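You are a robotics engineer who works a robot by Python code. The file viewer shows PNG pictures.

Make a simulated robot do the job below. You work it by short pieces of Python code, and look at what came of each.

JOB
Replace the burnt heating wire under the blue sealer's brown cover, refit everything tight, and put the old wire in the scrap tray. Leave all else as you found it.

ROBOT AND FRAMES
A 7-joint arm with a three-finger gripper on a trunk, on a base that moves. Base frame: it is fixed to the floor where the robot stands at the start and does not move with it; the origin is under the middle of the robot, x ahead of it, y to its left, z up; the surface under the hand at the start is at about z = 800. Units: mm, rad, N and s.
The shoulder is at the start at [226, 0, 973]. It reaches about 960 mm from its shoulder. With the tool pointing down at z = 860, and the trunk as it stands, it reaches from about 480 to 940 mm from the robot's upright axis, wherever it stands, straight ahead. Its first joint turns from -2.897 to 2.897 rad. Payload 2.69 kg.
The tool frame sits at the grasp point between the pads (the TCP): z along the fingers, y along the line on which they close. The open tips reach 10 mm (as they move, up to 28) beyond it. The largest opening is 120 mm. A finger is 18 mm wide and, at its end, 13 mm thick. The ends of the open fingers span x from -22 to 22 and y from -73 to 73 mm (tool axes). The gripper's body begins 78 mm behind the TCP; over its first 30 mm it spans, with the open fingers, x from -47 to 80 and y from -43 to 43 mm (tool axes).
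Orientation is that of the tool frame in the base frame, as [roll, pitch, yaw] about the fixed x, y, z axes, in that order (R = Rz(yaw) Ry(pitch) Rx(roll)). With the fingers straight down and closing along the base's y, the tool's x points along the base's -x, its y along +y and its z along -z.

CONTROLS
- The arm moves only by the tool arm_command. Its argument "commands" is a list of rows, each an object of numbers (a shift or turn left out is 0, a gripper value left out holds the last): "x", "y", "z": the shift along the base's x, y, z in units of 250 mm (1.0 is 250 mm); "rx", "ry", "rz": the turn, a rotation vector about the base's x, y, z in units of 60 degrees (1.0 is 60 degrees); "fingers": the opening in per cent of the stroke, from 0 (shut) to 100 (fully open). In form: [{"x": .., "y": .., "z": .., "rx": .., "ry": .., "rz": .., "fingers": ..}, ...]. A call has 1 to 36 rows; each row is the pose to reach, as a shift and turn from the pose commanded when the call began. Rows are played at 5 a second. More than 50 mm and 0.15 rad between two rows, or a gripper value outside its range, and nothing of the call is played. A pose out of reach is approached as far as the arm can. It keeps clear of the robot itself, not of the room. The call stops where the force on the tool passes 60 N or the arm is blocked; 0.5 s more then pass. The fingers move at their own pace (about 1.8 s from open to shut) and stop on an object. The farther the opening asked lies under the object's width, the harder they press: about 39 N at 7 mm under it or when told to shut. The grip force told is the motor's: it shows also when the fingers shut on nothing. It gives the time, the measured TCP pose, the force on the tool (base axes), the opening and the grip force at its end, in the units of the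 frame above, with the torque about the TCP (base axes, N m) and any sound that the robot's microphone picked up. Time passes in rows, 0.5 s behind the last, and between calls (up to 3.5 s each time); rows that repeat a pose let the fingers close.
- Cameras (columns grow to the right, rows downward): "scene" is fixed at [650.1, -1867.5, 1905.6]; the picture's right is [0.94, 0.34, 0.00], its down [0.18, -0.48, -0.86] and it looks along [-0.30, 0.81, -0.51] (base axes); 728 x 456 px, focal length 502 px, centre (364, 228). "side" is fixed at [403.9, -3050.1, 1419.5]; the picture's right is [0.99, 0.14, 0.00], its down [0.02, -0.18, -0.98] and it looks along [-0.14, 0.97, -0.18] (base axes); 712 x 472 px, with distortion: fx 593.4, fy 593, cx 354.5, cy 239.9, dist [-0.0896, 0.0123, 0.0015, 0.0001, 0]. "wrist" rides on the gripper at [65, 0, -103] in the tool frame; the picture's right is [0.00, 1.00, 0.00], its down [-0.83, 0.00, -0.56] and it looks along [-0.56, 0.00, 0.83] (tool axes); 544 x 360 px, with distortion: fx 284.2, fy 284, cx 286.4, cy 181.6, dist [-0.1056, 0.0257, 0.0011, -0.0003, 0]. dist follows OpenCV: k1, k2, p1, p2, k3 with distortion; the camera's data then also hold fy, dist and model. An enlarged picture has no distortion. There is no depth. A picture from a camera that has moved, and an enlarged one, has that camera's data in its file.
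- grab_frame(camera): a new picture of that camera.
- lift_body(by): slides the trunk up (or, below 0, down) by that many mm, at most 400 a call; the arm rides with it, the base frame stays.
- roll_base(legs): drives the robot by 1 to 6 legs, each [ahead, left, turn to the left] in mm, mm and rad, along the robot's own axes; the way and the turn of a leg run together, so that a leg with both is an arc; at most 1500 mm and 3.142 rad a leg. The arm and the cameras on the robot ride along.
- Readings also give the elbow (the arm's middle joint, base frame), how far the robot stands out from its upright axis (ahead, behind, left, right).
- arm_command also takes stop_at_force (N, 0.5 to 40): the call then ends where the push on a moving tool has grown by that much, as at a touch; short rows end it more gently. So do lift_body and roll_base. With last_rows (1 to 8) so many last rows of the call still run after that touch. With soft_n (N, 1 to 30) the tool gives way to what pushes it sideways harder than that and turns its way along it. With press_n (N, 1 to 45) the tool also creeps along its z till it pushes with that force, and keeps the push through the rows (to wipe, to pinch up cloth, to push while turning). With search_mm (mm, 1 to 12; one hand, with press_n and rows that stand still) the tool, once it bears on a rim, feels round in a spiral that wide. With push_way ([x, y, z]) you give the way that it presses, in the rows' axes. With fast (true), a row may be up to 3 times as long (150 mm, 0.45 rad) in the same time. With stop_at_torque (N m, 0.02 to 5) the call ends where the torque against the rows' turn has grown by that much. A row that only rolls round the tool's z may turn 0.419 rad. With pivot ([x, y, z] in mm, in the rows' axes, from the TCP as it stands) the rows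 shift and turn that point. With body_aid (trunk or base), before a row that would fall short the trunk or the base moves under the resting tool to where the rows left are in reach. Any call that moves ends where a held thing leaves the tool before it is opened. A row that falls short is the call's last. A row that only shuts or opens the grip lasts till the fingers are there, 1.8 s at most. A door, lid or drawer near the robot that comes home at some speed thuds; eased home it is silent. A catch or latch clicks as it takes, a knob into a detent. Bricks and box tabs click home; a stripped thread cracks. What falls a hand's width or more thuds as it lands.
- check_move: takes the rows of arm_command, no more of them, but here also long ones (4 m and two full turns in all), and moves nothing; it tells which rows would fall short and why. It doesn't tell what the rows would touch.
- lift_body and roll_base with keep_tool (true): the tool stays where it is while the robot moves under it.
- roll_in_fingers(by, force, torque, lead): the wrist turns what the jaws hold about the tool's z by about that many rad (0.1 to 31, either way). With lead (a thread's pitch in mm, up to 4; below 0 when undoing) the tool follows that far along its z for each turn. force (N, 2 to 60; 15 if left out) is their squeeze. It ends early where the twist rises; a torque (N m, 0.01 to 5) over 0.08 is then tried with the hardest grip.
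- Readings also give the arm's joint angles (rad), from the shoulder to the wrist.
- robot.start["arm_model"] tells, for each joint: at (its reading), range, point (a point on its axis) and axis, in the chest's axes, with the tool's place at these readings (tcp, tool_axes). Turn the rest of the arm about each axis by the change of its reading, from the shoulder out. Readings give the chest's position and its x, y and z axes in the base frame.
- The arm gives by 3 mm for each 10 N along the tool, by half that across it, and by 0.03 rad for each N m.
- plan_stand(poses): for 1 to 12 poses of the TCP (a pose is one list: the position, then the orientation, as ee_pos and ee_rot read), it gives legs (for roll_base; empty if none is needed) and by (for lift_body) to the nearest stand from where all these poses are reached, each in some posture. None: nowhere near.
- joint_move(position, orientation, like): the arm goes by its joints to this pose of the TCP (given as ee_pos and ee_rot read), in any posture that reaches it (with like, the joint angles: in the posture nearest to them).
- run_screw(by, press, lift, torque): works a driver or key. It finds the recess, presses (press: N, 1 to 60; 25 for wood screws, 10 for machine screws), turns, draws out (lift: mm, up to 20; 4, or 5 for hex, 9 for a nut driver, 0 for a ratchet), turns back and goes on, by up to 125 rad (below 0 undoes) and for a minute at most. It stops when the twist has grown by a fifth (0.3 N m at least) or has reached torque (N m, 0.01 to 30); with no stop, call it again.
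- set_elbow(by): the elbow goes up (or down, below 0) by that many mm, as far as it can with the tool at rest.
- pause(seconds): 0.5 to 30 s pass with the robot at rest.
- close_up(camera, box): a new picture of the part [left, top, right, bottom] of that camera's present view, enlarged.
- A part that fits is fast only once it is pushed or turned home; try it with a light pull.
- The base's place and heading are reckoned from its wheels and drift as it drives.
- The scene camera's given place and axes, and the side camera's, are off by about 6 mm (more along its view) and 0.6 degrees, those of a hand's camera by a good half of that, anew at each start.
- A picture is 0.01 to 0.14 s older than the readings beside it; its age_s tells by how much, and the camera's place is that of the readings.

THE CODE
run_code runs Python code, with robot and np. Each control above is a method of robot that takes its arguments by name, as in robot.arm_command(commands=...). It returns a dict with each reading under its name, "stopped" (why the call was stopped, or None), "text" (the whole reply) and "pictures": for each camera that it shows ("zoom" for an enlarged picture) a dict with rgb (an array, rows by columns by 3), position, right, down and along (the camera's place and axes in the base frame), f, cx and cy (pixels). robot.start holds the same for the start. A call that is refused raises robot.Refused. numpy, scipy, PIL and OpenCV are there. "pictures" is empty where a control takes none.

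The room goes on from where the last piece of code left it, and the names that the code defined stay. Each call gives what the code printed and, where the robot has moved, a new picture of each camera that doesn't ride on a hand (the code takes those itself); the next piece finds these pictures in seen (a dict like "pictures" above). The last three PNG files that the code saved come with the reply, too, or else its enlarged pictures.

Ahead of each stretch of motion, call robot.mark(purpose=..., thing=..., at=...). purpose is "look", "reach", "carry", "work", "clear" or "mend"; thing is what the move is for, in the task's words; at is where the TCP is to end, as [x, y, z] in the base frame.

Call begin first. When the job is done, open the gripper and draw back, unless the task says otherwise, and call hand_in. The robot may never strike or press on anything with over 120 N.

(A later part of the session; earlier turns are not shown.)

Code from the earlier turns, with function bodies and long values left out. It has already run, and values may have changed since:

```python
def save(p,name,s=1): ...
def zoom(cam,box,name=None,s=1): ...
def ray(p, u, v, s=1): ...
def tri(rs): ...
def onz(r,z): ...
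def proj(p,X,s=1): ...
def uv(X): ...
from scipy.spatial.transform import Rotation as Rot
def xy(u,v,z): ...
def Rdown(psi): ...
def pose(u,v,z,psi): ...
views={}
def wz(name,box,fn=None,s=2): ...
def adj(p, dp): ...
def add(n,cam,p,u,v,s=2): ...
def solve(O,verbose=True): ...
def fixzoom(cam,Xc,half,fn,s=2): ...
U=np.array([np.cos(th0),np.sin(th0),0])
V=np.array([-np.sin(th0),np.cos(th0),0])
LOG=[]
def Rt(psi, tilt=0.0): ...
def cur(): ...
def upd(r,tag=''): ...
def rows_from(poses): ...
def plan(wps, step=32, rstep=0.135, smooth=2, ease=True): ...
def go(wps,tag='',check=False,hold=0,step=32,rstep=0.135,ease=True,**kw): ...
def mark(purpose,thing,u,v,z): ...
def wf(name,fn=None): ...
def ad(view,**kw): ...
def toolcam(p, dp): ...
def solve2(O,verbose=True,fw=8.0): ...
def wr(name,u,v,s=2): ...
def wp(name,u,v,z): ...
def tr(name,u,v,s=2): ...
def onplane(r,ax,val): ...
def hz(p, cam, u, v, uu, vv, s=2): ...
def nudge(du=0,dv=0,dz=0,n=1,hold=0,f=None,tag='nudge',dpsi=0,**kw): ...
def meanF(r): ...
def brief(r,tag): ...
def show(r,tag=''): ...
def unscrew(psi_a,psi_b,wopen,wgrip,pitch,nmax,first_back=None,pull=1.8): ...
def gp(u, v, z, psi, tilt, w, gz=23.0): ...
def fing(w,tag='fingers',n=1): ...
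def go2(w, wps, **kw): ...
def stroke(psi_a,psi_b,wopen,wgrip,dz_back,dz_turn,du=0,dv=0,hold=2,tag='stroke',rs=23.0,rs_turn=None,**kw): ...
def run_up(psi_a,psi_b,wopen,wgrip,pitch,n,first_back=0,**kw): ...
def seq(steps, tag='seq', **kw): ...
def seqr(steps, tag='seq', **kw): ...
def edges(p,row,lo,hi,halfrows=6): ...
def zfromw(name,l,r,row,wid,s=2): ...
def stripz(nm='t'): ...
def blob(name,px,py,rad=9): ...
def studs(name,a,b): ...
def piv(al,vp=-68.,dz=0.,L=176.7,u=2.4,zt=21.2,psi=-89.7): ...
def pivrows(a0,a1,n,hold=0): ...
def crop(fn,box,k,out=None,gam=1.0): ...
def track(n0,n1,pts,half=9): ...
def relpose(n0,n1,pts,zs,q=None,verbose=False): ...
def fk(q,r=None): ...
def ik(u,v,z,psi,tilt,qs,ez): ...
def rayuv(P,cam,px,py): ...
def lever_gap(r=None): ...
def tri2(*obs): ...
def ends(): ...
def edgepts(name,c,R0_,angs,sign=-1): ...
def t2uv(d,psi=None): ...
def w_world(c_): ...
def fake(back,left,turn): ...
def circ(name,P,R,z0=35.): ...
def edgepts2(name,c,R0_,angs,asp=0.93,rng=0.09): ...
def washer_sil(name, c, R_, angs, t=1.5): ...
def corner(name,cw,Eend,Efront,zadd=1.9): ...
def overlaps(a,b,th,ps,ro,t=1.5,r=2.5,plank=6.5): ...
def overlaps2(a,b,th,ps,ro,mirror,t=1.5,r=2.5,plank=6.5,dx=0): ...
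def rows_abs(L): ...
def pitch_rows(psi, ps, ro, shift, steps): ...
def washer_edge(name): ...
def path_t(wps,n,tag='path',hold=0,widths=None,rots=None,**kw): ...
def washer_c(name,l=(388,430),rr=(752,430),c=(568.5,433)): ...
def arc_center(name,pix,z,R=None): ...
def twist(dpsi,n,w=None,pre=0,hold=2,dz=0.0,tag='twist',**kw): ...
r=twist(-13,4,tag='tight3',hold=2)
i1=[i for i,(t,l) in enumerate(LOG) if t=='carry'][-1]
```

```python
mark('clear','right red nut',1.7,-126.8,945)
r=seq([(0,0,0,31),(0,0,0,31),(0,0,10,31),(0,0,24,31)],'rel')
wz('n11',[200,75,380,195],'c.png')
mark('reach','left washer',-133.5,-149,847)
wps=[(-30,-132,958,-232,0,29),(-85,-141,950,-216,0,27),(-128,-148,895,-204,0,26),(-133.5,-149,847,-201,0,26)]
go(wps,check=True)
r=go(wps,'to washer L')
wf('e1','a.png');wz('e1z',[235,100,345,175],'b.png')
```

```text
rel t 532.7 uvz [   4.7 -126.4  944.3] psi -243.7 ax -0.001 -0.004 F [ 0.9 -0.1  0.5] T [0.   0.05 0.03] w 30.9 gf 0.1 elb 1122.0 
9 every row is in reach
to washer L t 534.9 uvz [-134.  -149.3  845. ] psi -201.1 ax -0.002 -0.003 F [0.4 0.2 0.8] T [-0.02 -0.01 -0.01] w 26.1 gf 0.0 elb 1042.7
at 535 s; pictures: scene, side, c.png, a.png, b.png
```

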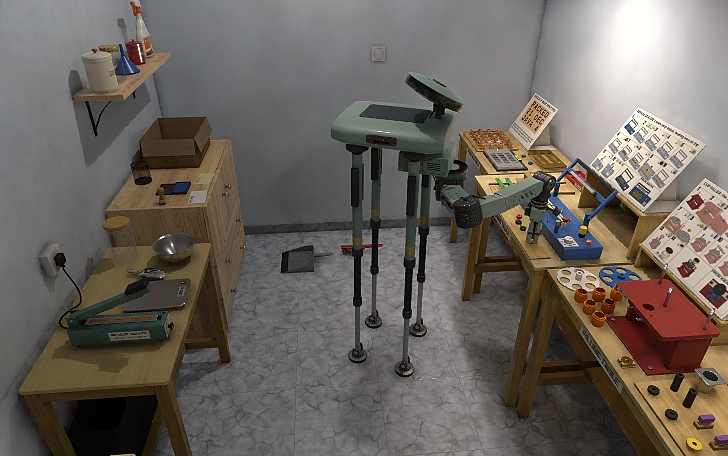

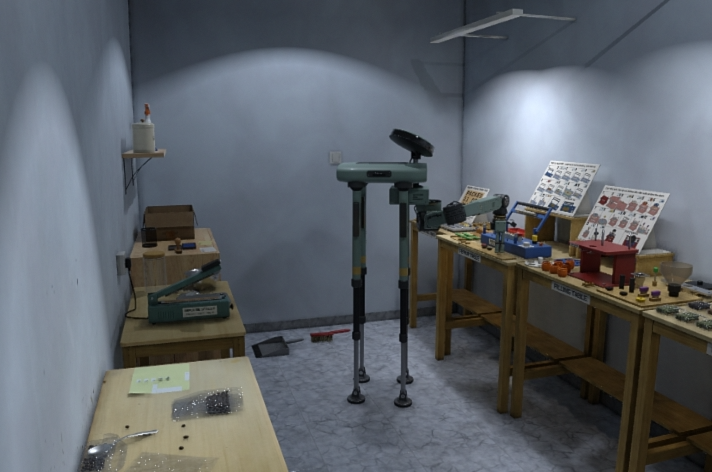

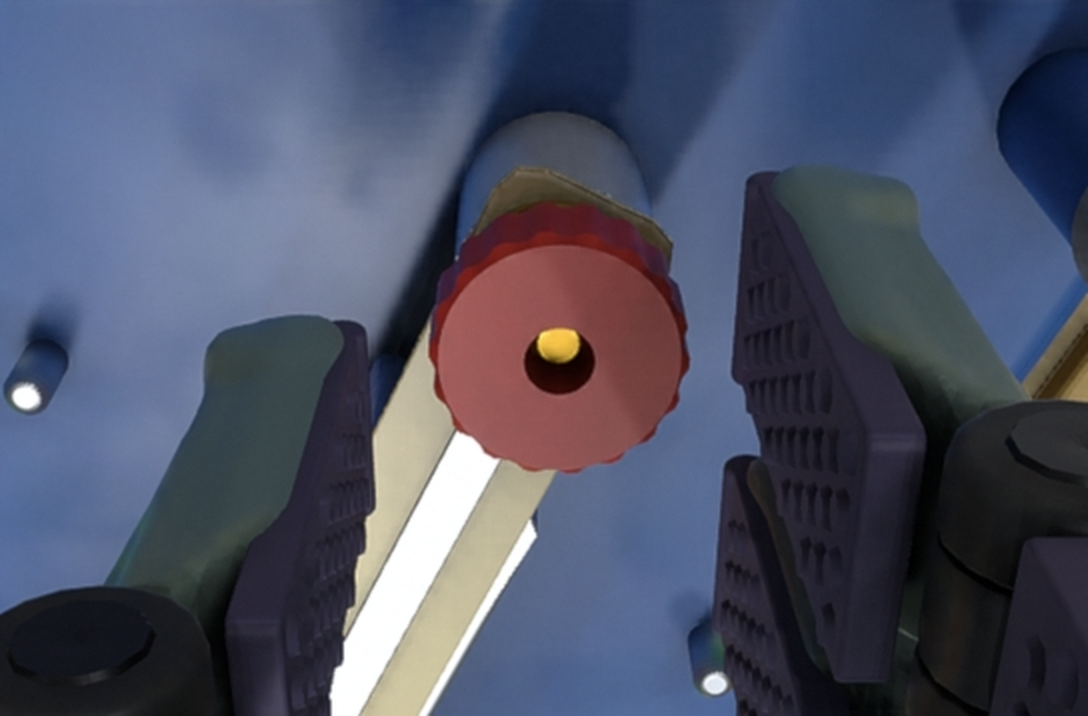

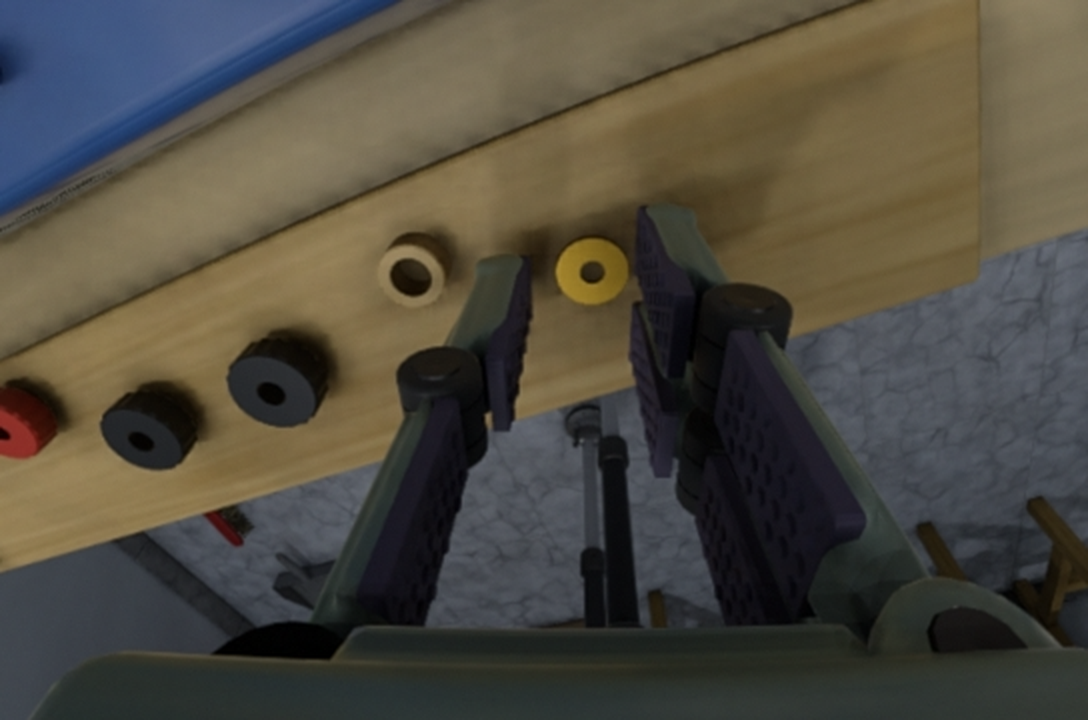

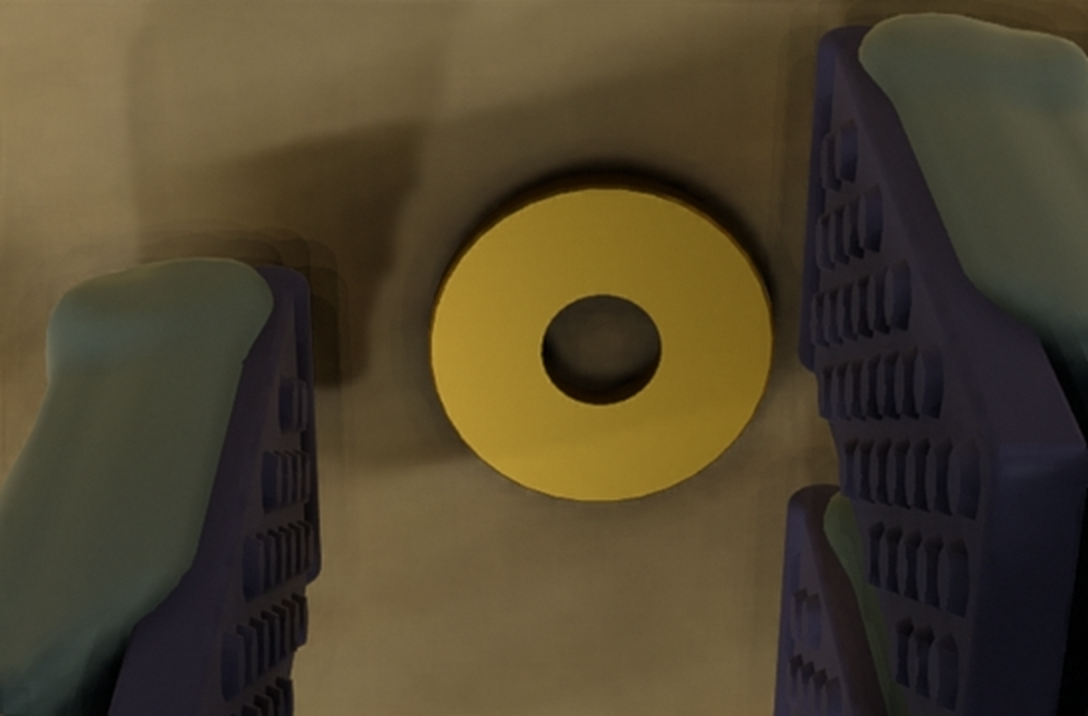

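```python
cw=circ('e1z',[(431,345),(772,345),(602,188),(602,501),(481,233),(722,233),(481,456),(722,456)],10.0);print(cw)
for z in (34.5,35.5,36.5):
    c=onplane(tr('e1z',601.5,349),2,z);k=onplane(tr('e1',980,283),2,z+1.5)
    print(z,c,t2uv(c-[-0.9,0.5,0]),'corner rel',t2uv(k-c))
for n in ('T5','T6','T7','T8'):
    try: print(n,washer_edge(n))
    except Exception as e: print(n,e)
```

```text
[-1.26  2.95 40.64]
34.5 [ 1.63  2.73 34.5 ] [  1.49  -3.1  -34.49] corner rel [ -41.88 -102.07   -1.1 ]
35.5 [ 1.17  2.77 35.5 ] [  1.04  -2.97 -35.49] corner rel [ -42.17 -102.81   -1.1 ]
36.5 [ 0.71  2.8  36.5 ] [  0.6   -2.84 -36.49] corner rel [ -42.47 -103.54   -1.1 ]
T5 ((293.28173828125, 193.24667358398438), (142.11727905273438, 183.33169555664062), 141.269287109375)
T6 ((287.0772399902344, 198.09523010253906), (164.94189453125, 175.8212890625), 151.50331115722656)
T7 ((289.73687744140625, 197.72412109375), (158.6209259033203, 178.10745239257812), 162.26394653320312)
T8 ((290.91070556640625, 215.82818603515625), (177.78286743164062, 179.81863403320312), 95.94588470458984)
at 535 s; pictures: none, as the robot has not moved
```

```python
mark('reach','left washer',-133,-152,836)
r=seq([(0.7,-2.0,-3,24),(1.0,-2.9,-6,23),(1.0,-2.9,-7.5,22.5),(1.0,-2.9,-8.5,22.5),(1.0,-2.9,-9.3,22.5),(1.0,-2.9,-10.1,22.5),(1.0,-2.9,-11,22.5)],'touch',stop_at_force=1.5)
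wz('e2',[235,100,345,175],'a.png')
```

```text
touch t 537.0 uvz [-134.6 -153.   836.2] psi -201.1 ax -0.003 -0.000 F [-0.1  1.  -0.5] T [-0.01 -0.   -0.01] w 23.2 gf 0.0 elb 1040.1 STOP stopped in row 7: the force on the tool changed by as much as was asked; the commanded pose now lies on the row's line, as far along as the tool got
    stopped in row 7: the force on the tool changed by as much as was asked; the commanded pose now lies on the row's line, as far along as the tool got
at 537 s; pictures: scene, side, a.png
```

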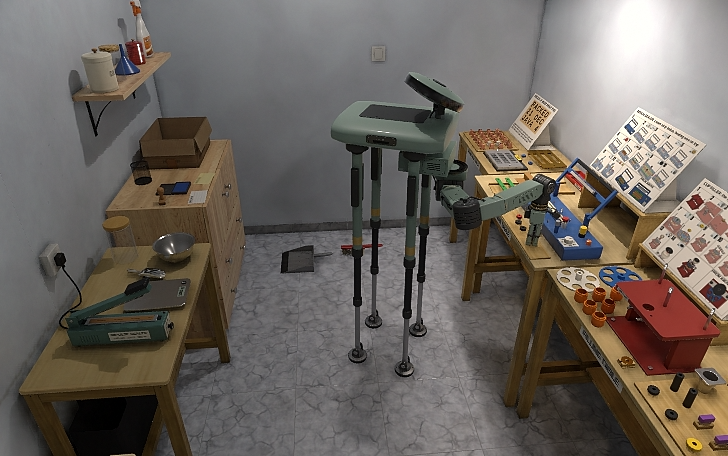

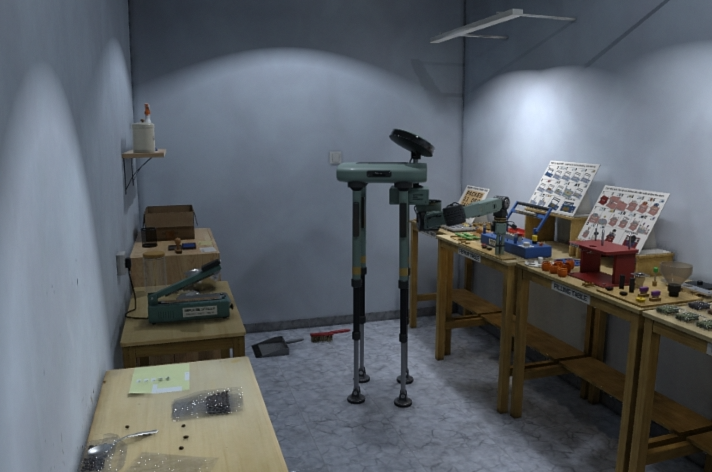

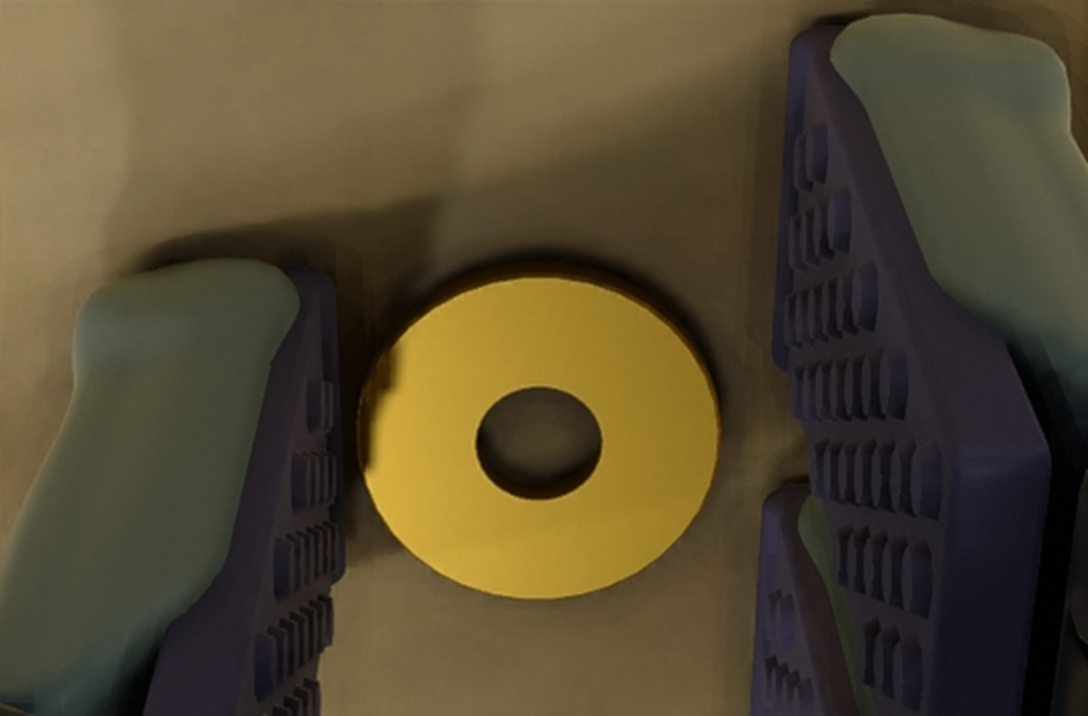

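```python
mark('carry','left washer',-173,-251,836)
D=np.array([-39.0,-99.6]);e=D/np.linalg.norm(D)
s=np.r_[0.8,2.0,np.linspace(5,84,19),86]
r=seq([(e[0]*k,e[1]*k,0,None) for k in s],'slide',press_n=1.0)
print(r['text'][:200])
wf('e3','a.png');wz('e3z',[235,100,345,175],'b.png')
```

```text
slide t 541.8 uvz [-165.3 -234.1  836.8] psi -201.1 ax -0.003 -0.000 F [-0.4 -0.   0.2] T [ 0.01  0.02 -0.02] w 23.2 gf 0.0 elb 1028.5 
clock: 541.8
ee_pos: [719.8, -121.1, 836.8]
ee_rot: [3.14, 0.003, 0.07]
contact_force: [-0.4, -0.2, 0.2]
ft_torque: [0.0, 0.02, -0.02]
gripper_width: 23.2
gripper_force: 0.0
joint angles: [1.489, 1.73
at 542 s; pictures: scene, side, a.png, b.png
```

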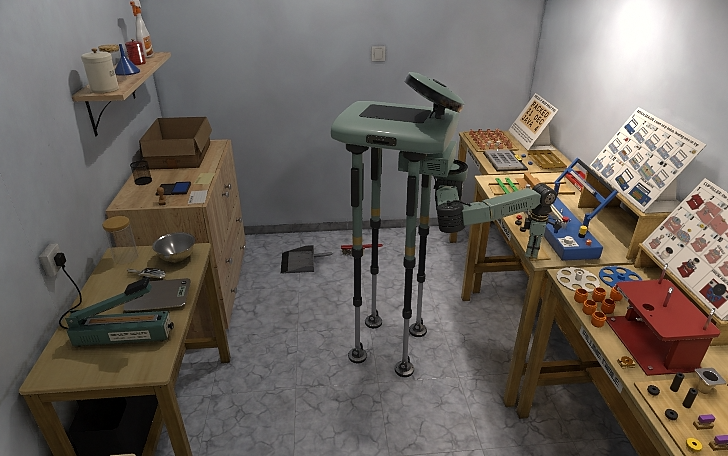

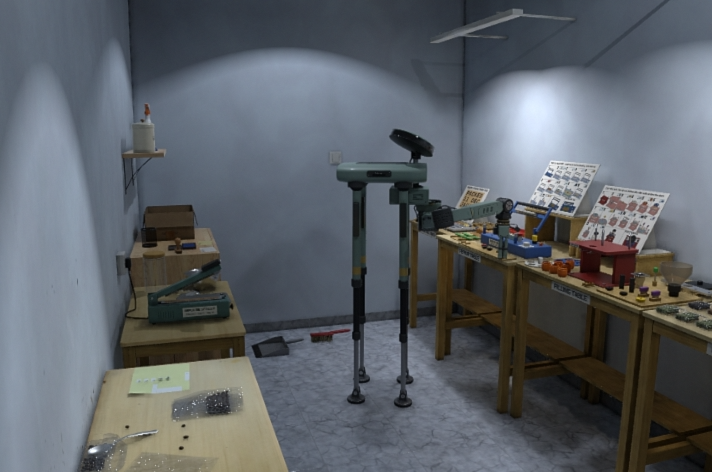

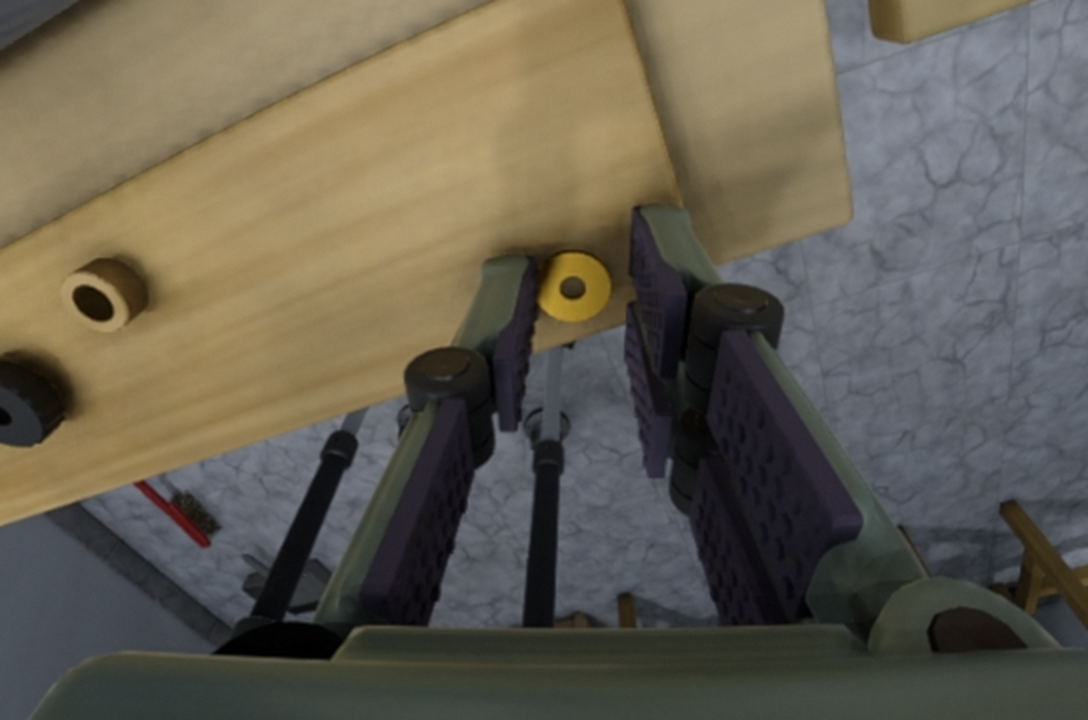

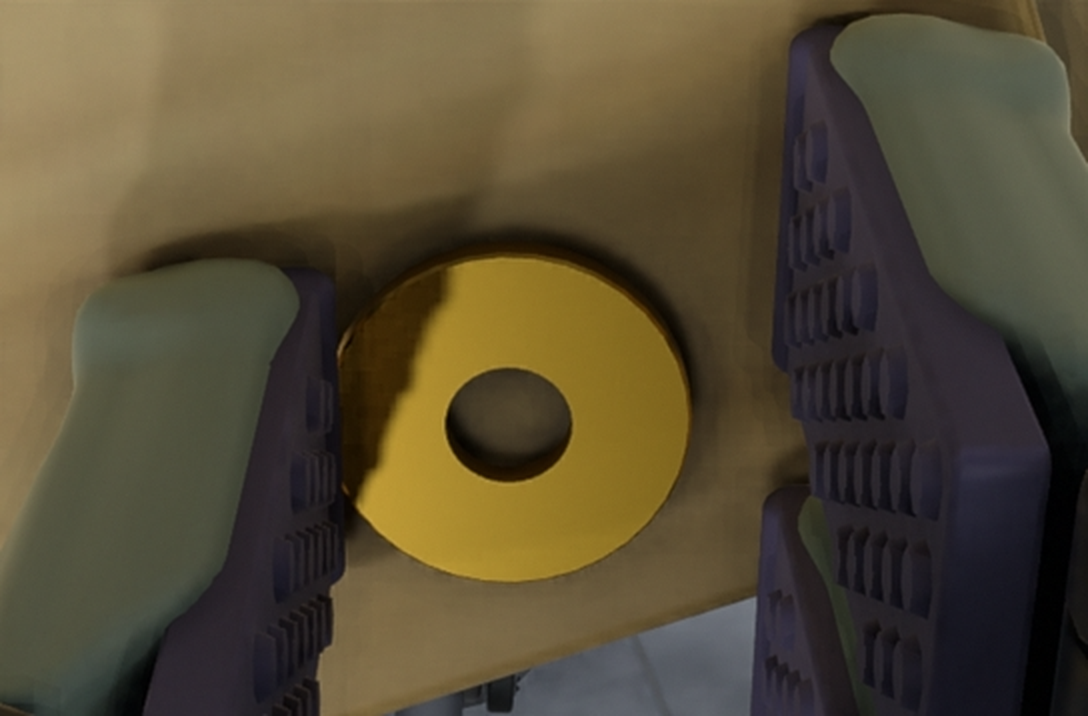

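```python
wz('e3y',[270,40,380,115],'a.png')
cw=onplane(tr('e3z',508.5,424),2,25.9);print(cw)
corner('e3z',cw,[(1028,10)],[(335,712),(550,656),(752,597)])
corner('e3',cw,[(623,0),(652,100),(680,200)],[(10,520),(200,460),(390,397)])
for n,c in (('T8',(581,436)),):
    pass
```

```text
[ 1.23 -2.47 25.9 ]
end [[11.04, -31.89]] front [[-14.54, 16.45], [-15.47, 3.43], [-15.93, -8.61]]
end [[56.02, -32.43], [35.48, -32.05], [11.77, -31.6]] front [[-12.05, 237.19], [-13.95, 138.04], [-14.27, 63.08]]
at 542 s; pictures: a.png
```

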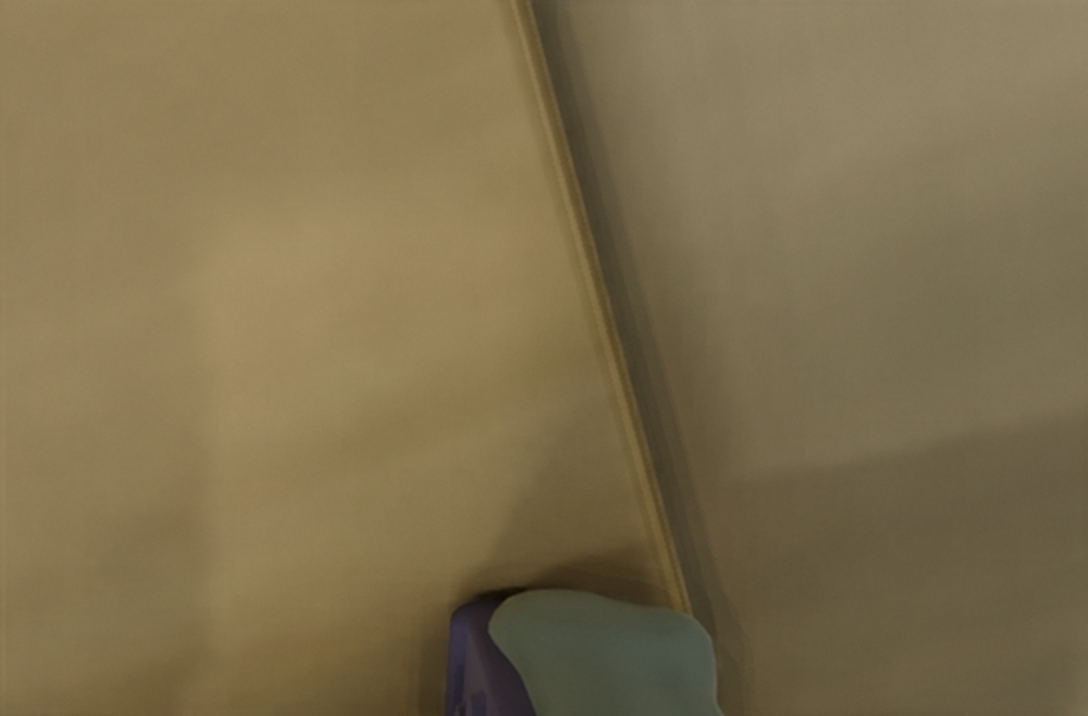

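```python
print('before: plank end',wp('now_full',793,35,808.5),wp('now_full',678,195,808.5),'front',wp('now_full',147,2,808.5),wp('now_full',495,248,808.5),'table right',wp('now_full',1050,10,802),wp('now_full',840,265,802))
print('e1: plank end',wp('e1',978,20,808.5),wp('e1',980,280,808.5),'front',wp('e1',10,568,808.5),wp('e1',800,333,808.5),'bush',wp('e1',409,277,818),'table front',wp('e1',1050,240,802))
print('now: plank end',wp('e3',623,0,808.5),wp('e3',680,200,808.5),'front',wp('e3',10,520,808.5),wp('e3',390,397,808.5),wp('e3',600,333,808.5),'bush',wp('e3',92,300,818),'table right',wp('e3',826,0,802),wp('e3',852,215,802),'table front',wp('e3',740,260,802))
fixzoom('scene',xy(-140,-190,810),30,'b.png')
fixzoom('scene',xy(-140,100,810),50,'c.png')
```

```text
before: plank end [ -99.33 -258.23  808.5 ] [-142.83 -259.28  808.5 ] front [-177.99 -127.44  808.5 ] [-179.7  -230.09  808.5 ] table right [ -55.46 -304.47  802.  ] [-131.3  -305.87  802.  ]
e1: plank end [-105.25 -256.65  808.5 ] [-175.01 -256.99  808.5 ] front [-173.74  139.58  808.5 ] [-174.19 -203.68  808.5 ] bush [-114.55 -109.8   818.  ] table front [-173.41 -281.82  802.  ]
now: plank end [-108.33 -264.71  808.5 ] [-152.55 -264.2   808.5 ] front [-178.26    4.39  808.5 ] [-179.27 -169.74  808.5 ] [-180.47 -234.43  808.5 ] bush [-118.92 -117.91  818.  ] table right [-122.72 -306.21  802.  ] [-173.57 -305.47  802.  ] table front [-176.02 -275.34  802.  ]
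at 542 s; pictures: b.png, c.png
```

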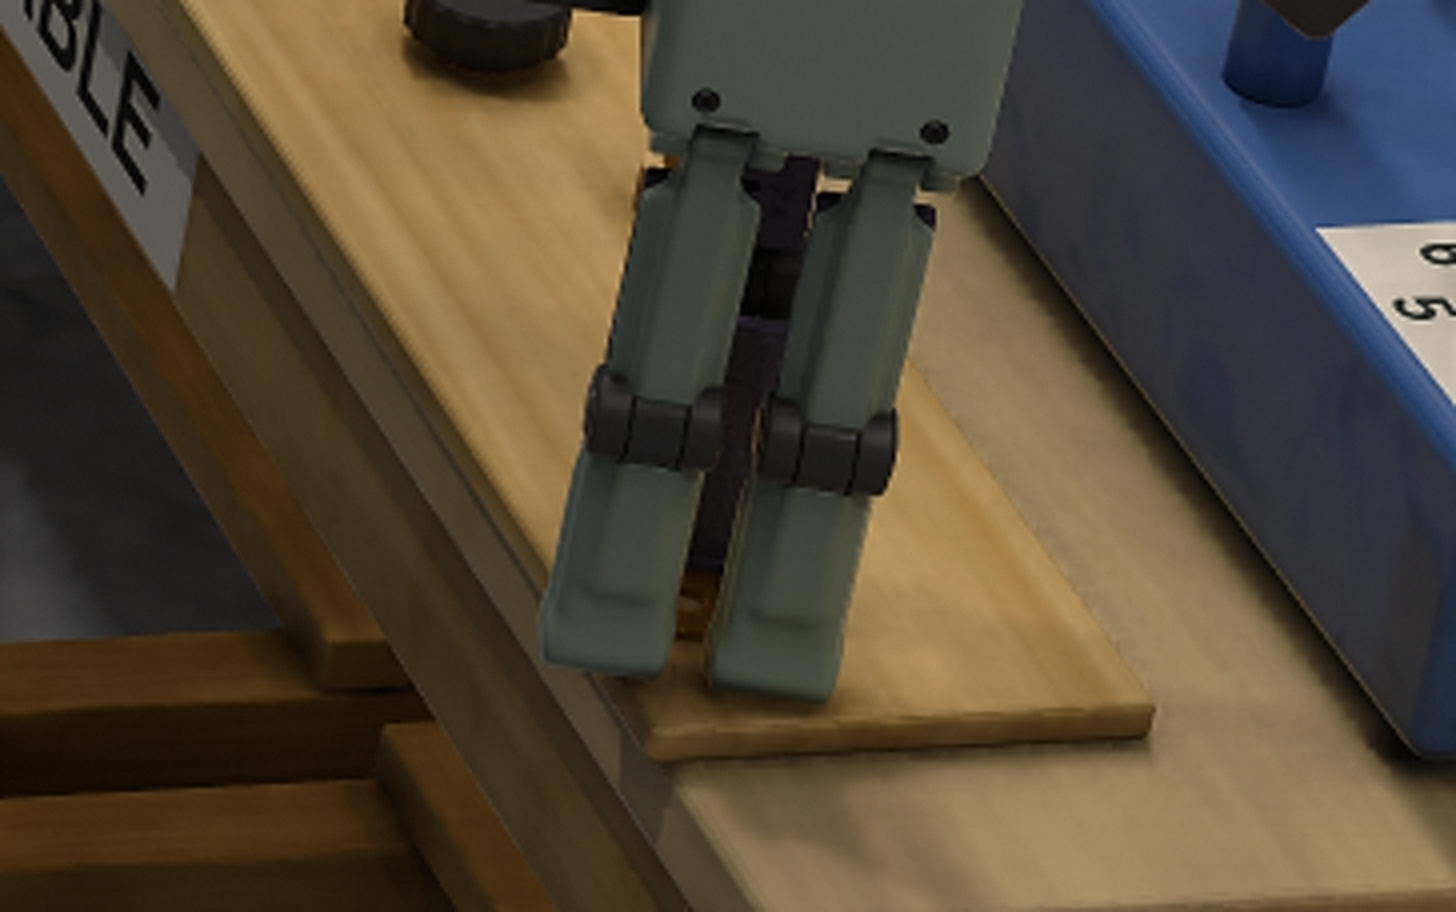

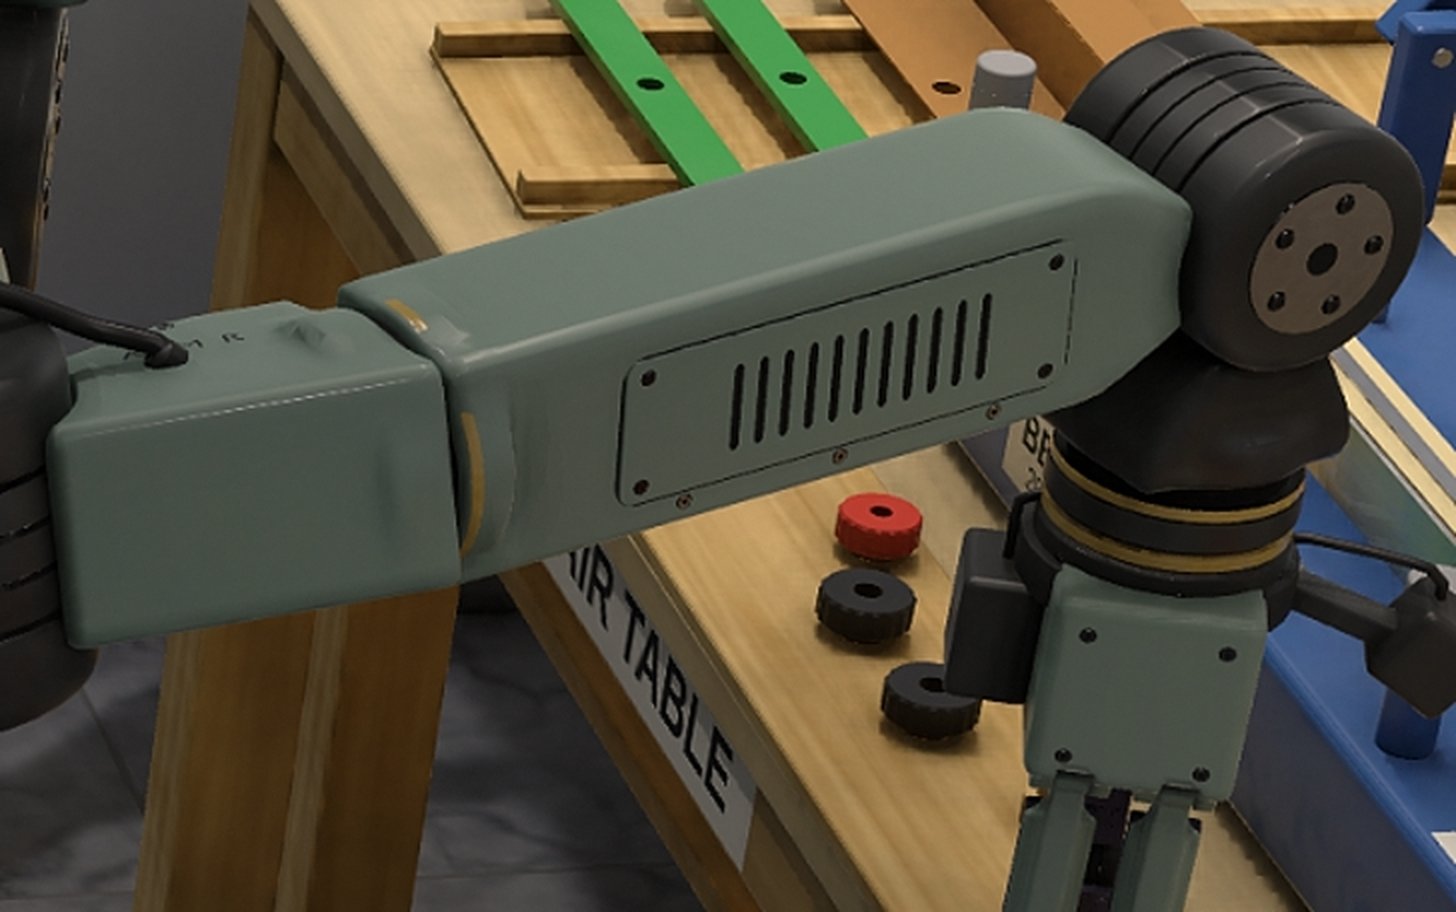

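```python
mark('carry','left washer',-178.4,-262,836)
D=np.array([-13.1,-28.1]);e=D/np.linalg.norm(D)
s=[2,5.5,9.5,13.5,17.5,21,23.5]
r=seqr([(e[0]*k,e[1]*k,0,0,0,np.radians(-4*min(1,k/9)),None) for k in s],'slide')
wf('e4','a.png');wz('e4z',[235,100,345,175],'b.png')
```

```text
slide t 543.4 uvz [-175.1 -255.4  836.5] psi -204.9 ax -0.003 0.001 F [0.4 1.8 2.3] T [ 0.11 -0.03  0.01] w 23.2 gf 0.7 elb 1024.2
at 543 s; pictures: scene, side, a.png, b.png
```

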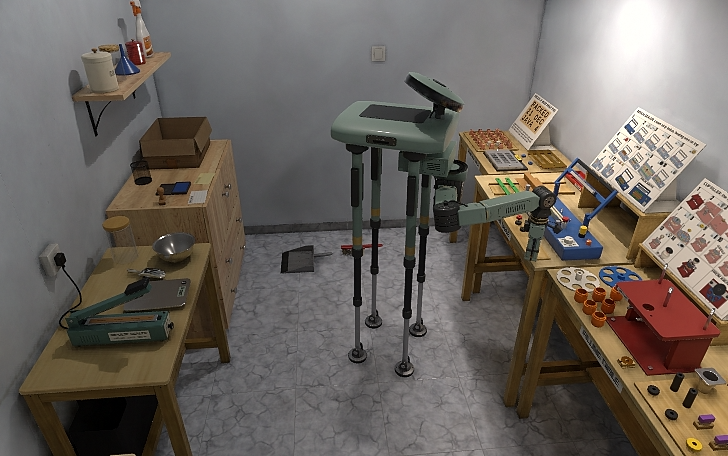

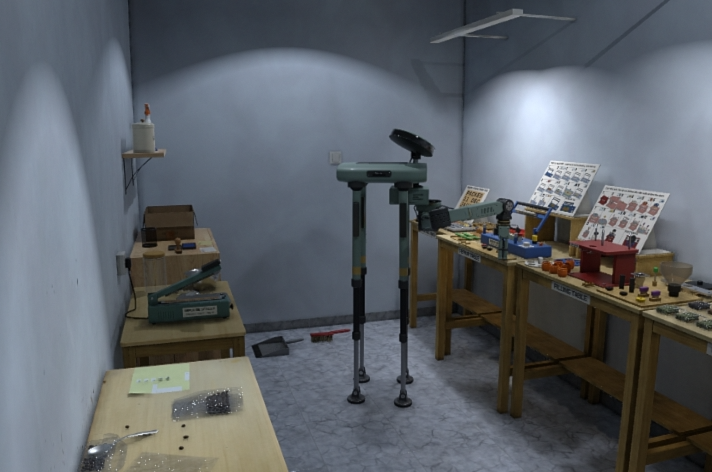

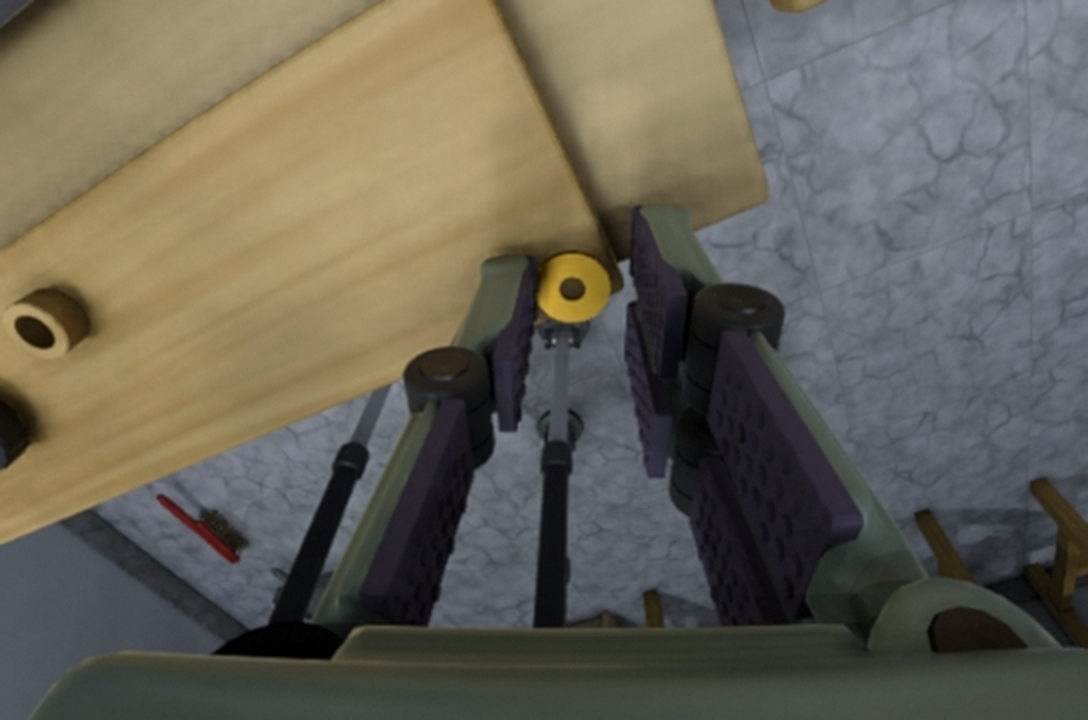

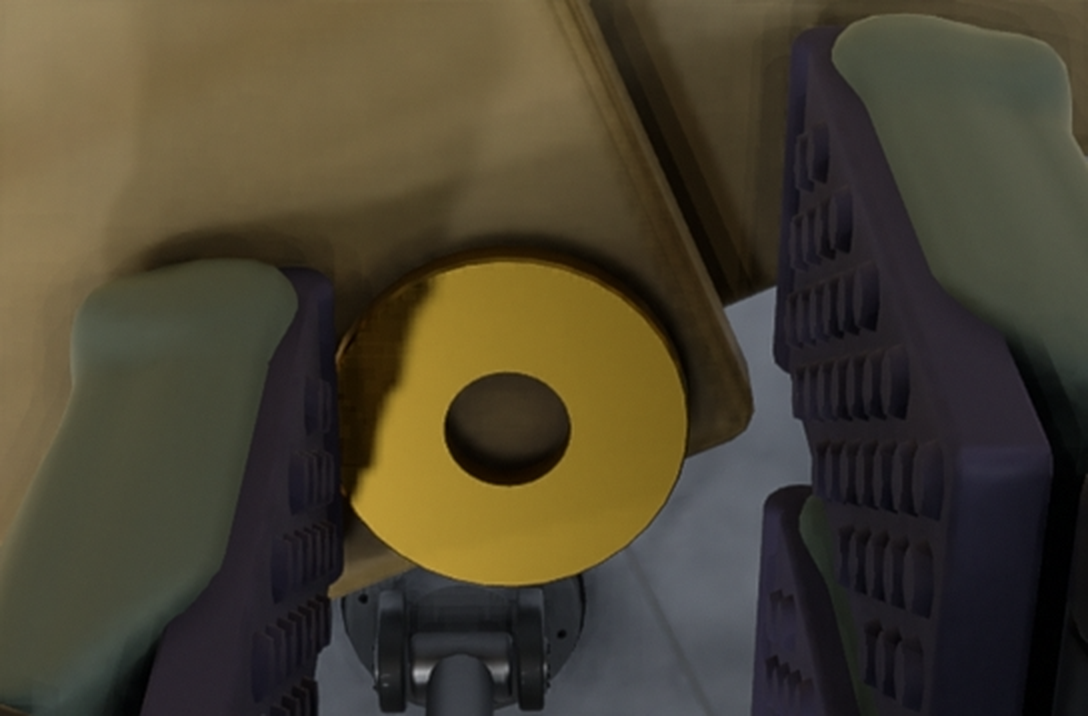

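```python
cw=onplane(tr('e4z',507.5,428),2,25.9);print(cw)
corner('e4z',cw,[(580,10),(655,190),(742,380)],[(335,595),(400,573),(690,455),(738,436)])
corner('e4z',cw,[(587,0),(722,305),(750,385)],[(335,595)],zadd=2.5)
print('plank end',wp('e4',494,0,808.5),wp('e4',600,225,808.5),'front',wp('e4',10,540,808.5),wp('e4',390,383,808.5),'table front',wp('e4',720,220,802),'table right',wp('e4',766,195,802))
save(views['T8'],'b.png',2)
```

```text
[ 0.99 -2.53 25.9 ]
end [[18.44, -12.55], [8.26, -12.23], [-3.58, -12.25]] front [[-6.22, 13.67], [-6.49, 9.7], [-6.54, -7.97], [-6.58, -10.79]]
end [[18.57, -13.01], [0.63, -12.86], [-4.31, -12.46]] front [[-6.52, 13.86]]
plank end [-107.72 -265.23  808.5 ] [-160.34 -265.56  808.5 ] front [-177.98   -3.03  808.5 ] [-178.42 -192.33  808.5 ] table front [-173.74 -292.94  802.  ] table right [-172.12 -305.39  802.  ]
at 543 s; pictures: b.png
```

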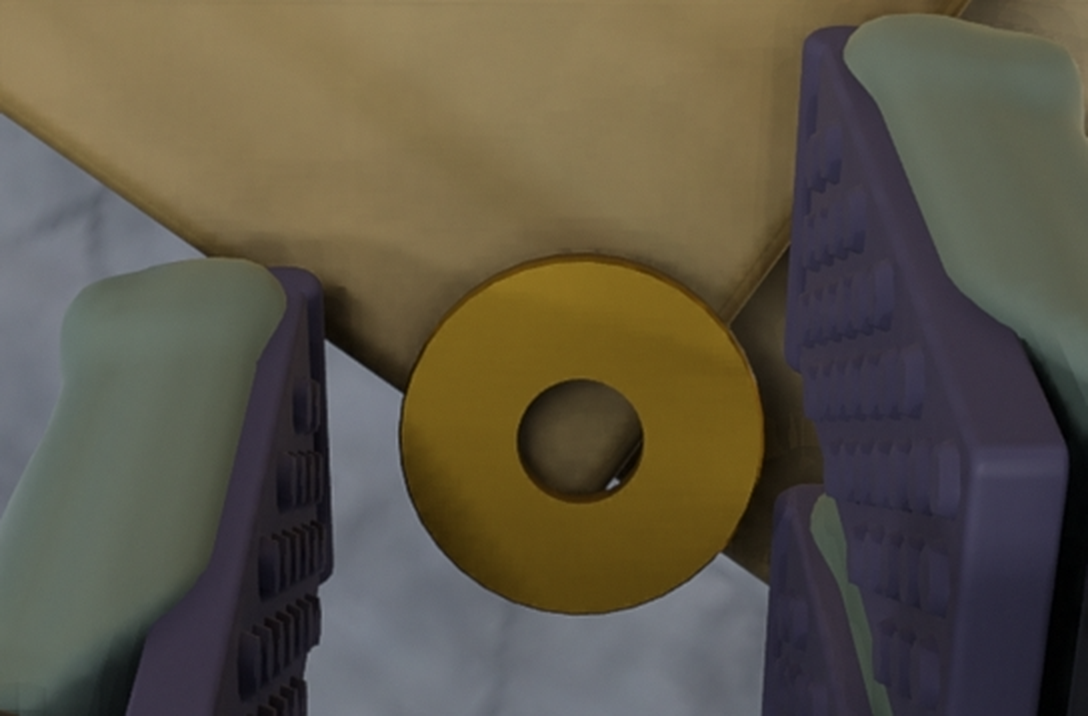

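```python
D=np.array([-2.8,-8.4])
r=seqr([(D[0]*k,D[1]*k,0.35*min(1,k*3),0,0,np.radians(6*min(1,k*3)),None) for k in (0.15,0.35,0.6,0.82,1.0)],'slide')
wz('e5z',[235,100,345,175],'b.png')
```

```text
slide t 544.9 uvz [-179.1 -263.2  836.7] psi -198.9 ax -0.002 0.004 F [ 0.2 -1.3  0.3] T [-0.06  0.01 -0.02] w 23.2 gf 0.1 elb 1023.4
at 545 s; pictures: scene, side, b.png
```

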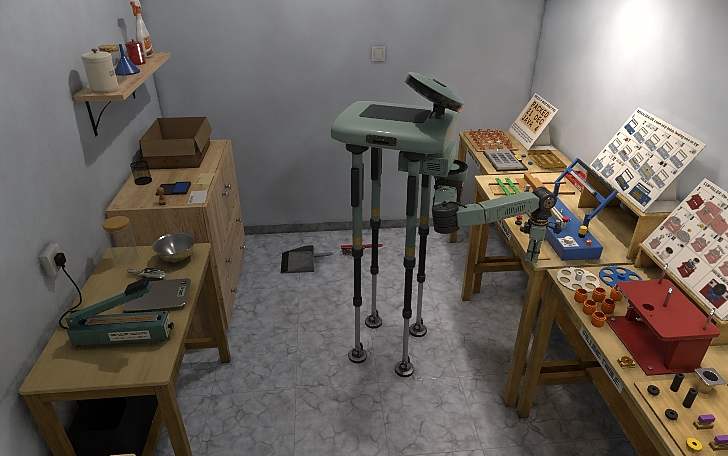

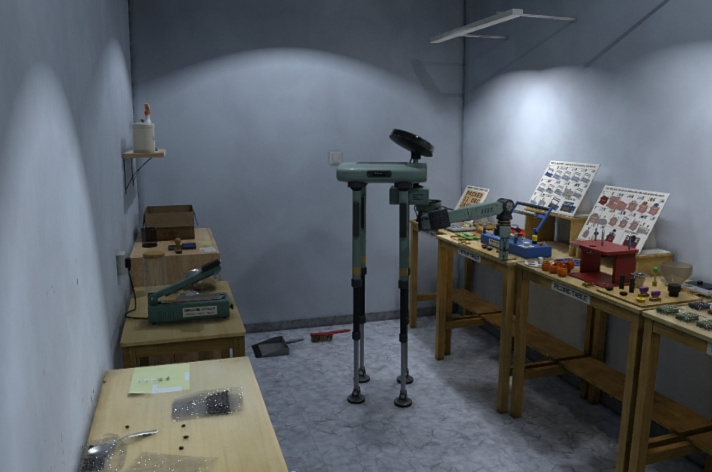

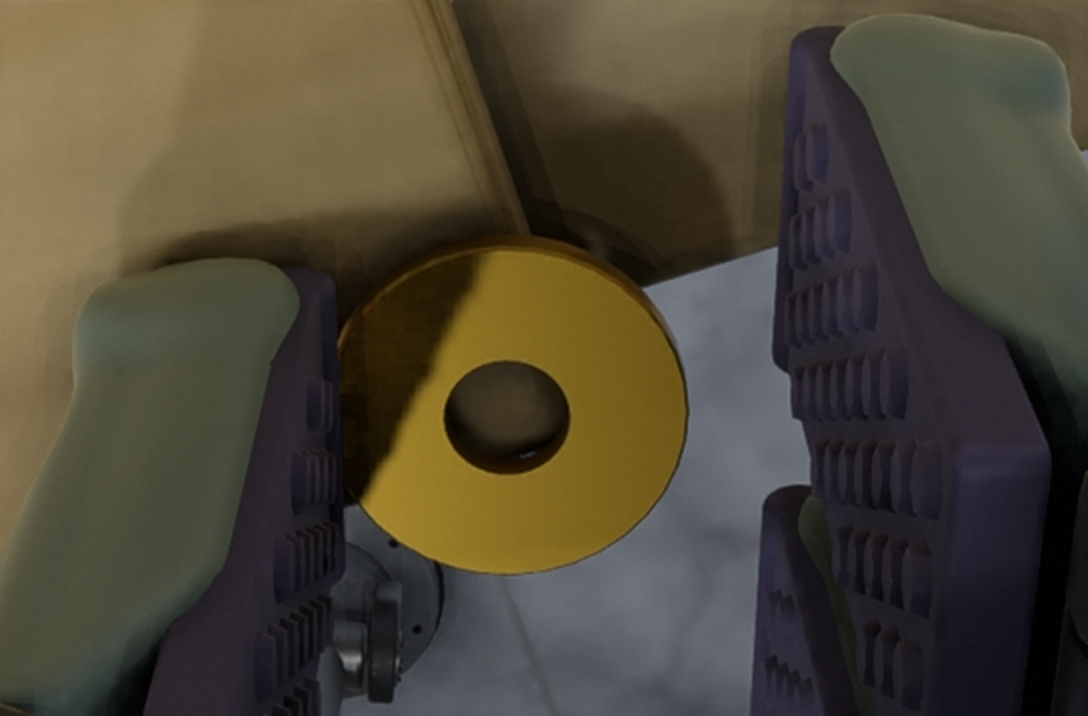

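```python
cw=onplane(tr('e5z',507,417),2,26.0);print(cw)
corner('e5z',cw,[(445,10),(485,130),(522,228)],[(348,506),(528,454)])
corner('e5z',cw,[(450,0),(528,228)],[(348,506),(528,454)],zadd=2.5)
cw8=onplane(tr('now_z',580.5,440),2,24.0)
crop('b.png',(320,200,720,600),2.5,'c.png',0.6)
```

```text
[ 1.6  -2.55 26.  ]
end [[21.21, -4.05], [14.74, -3.89], [9.13, -3.97]] front [[-3.17, 10.42], [-3.37, -0.05]]
end [[21.42, -4.38], [8.8, -4.19]] front [[-3.46, 10.57], [-3.66, 0.05]]
at 545 s; pictures: c.png
```

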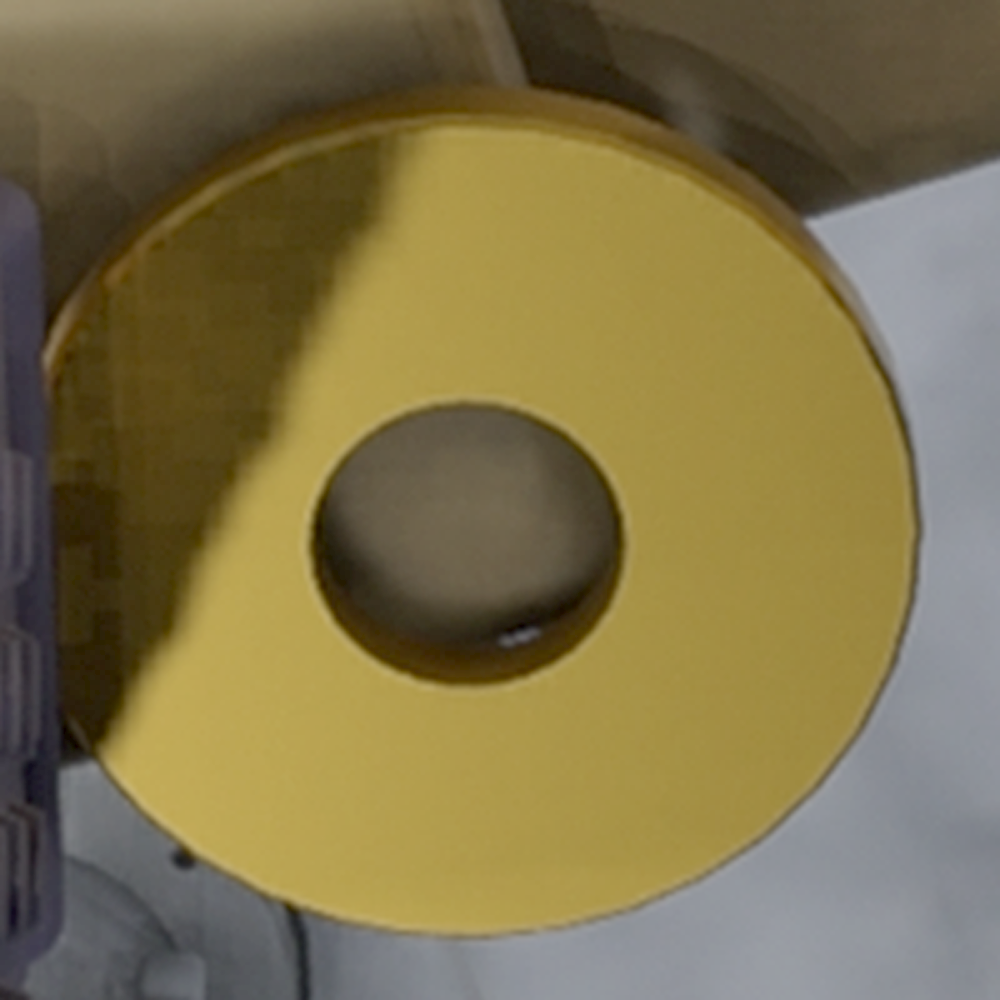

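```python
def swing_rows(psi0,psi1,pitch,roll,wtool,steps):
    R0_=Rt(np.radians(psi0));P=np.array([0.3,0.76,27.0]);L=[]
    W0=R0_.apply([wtool[0],wtool[1],27.0]);P0=R0_.apply(P)
    for s,sp,sl,dz,w in steps:
        ps=psi0+(psi1-psi0)*s;R1=Rt(np.radians(ps));Xh=R1.apply([1,0,0]);Yh=R1.apply([0,1,0])
        Rr=Rot.from_rotvec(Yh*np.radians(pitch*sp))*Rot.from_rotvec(Xh*np.radians(roll*sp))*R1*R0_.inv()
        Pw=np.array([0.3,0.76,24.0]);tip=np.array([0,0,27.0])
        tgt=P0+(W0-P0)*sl
        d=tgt-(Rr*R0_).apply(Pw);d[2]=R0_.apply(tip)[2]-(Rr*R0_).apply(tip)[2]+dz
        L.append((d,Rr,w))
    return L
steps=[(0.04,0,0.6,2.0,26),(0.17,0.05,1,4,26),(0.31,0.15,1,4.5,26),(0.45,0.3,1,4.5,26),(0.59,0.45,1,4.5,26),(0.73,0.62,1,4.2,26),(0.86,0.8,1,3.6,26),(0.96,0.95,1,2.6,26),(1,1,1,1.3,26),(1,1,1,0.4,26)]
L=swing_rows(-199,-145.5,12.5,3,(0.6,-2.5),steps)
Rf=L[-1][1]*Rt(np.radians(-199));zz=Rf.apply([0,0,1]);print(zz@U,zz@V,[round(float((L[k+1][1]*L[k][1].inv()).magnitude()),3) for k in range(len(L)-1)],uv(cur()[0]+L[-1][0]))
print(robot.check_move(commands=rows_abs(L))['text'])
```

```text
0.14848568731360137 0.16555617029907987 [0.122, 0.133, 0.135, 0.136, 0.137, 0.129, 0.101, 0.04, 0.0] [-181.96 -264.56  836.42]
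every row is in reach
at 545 s; pictures: scene, side
```

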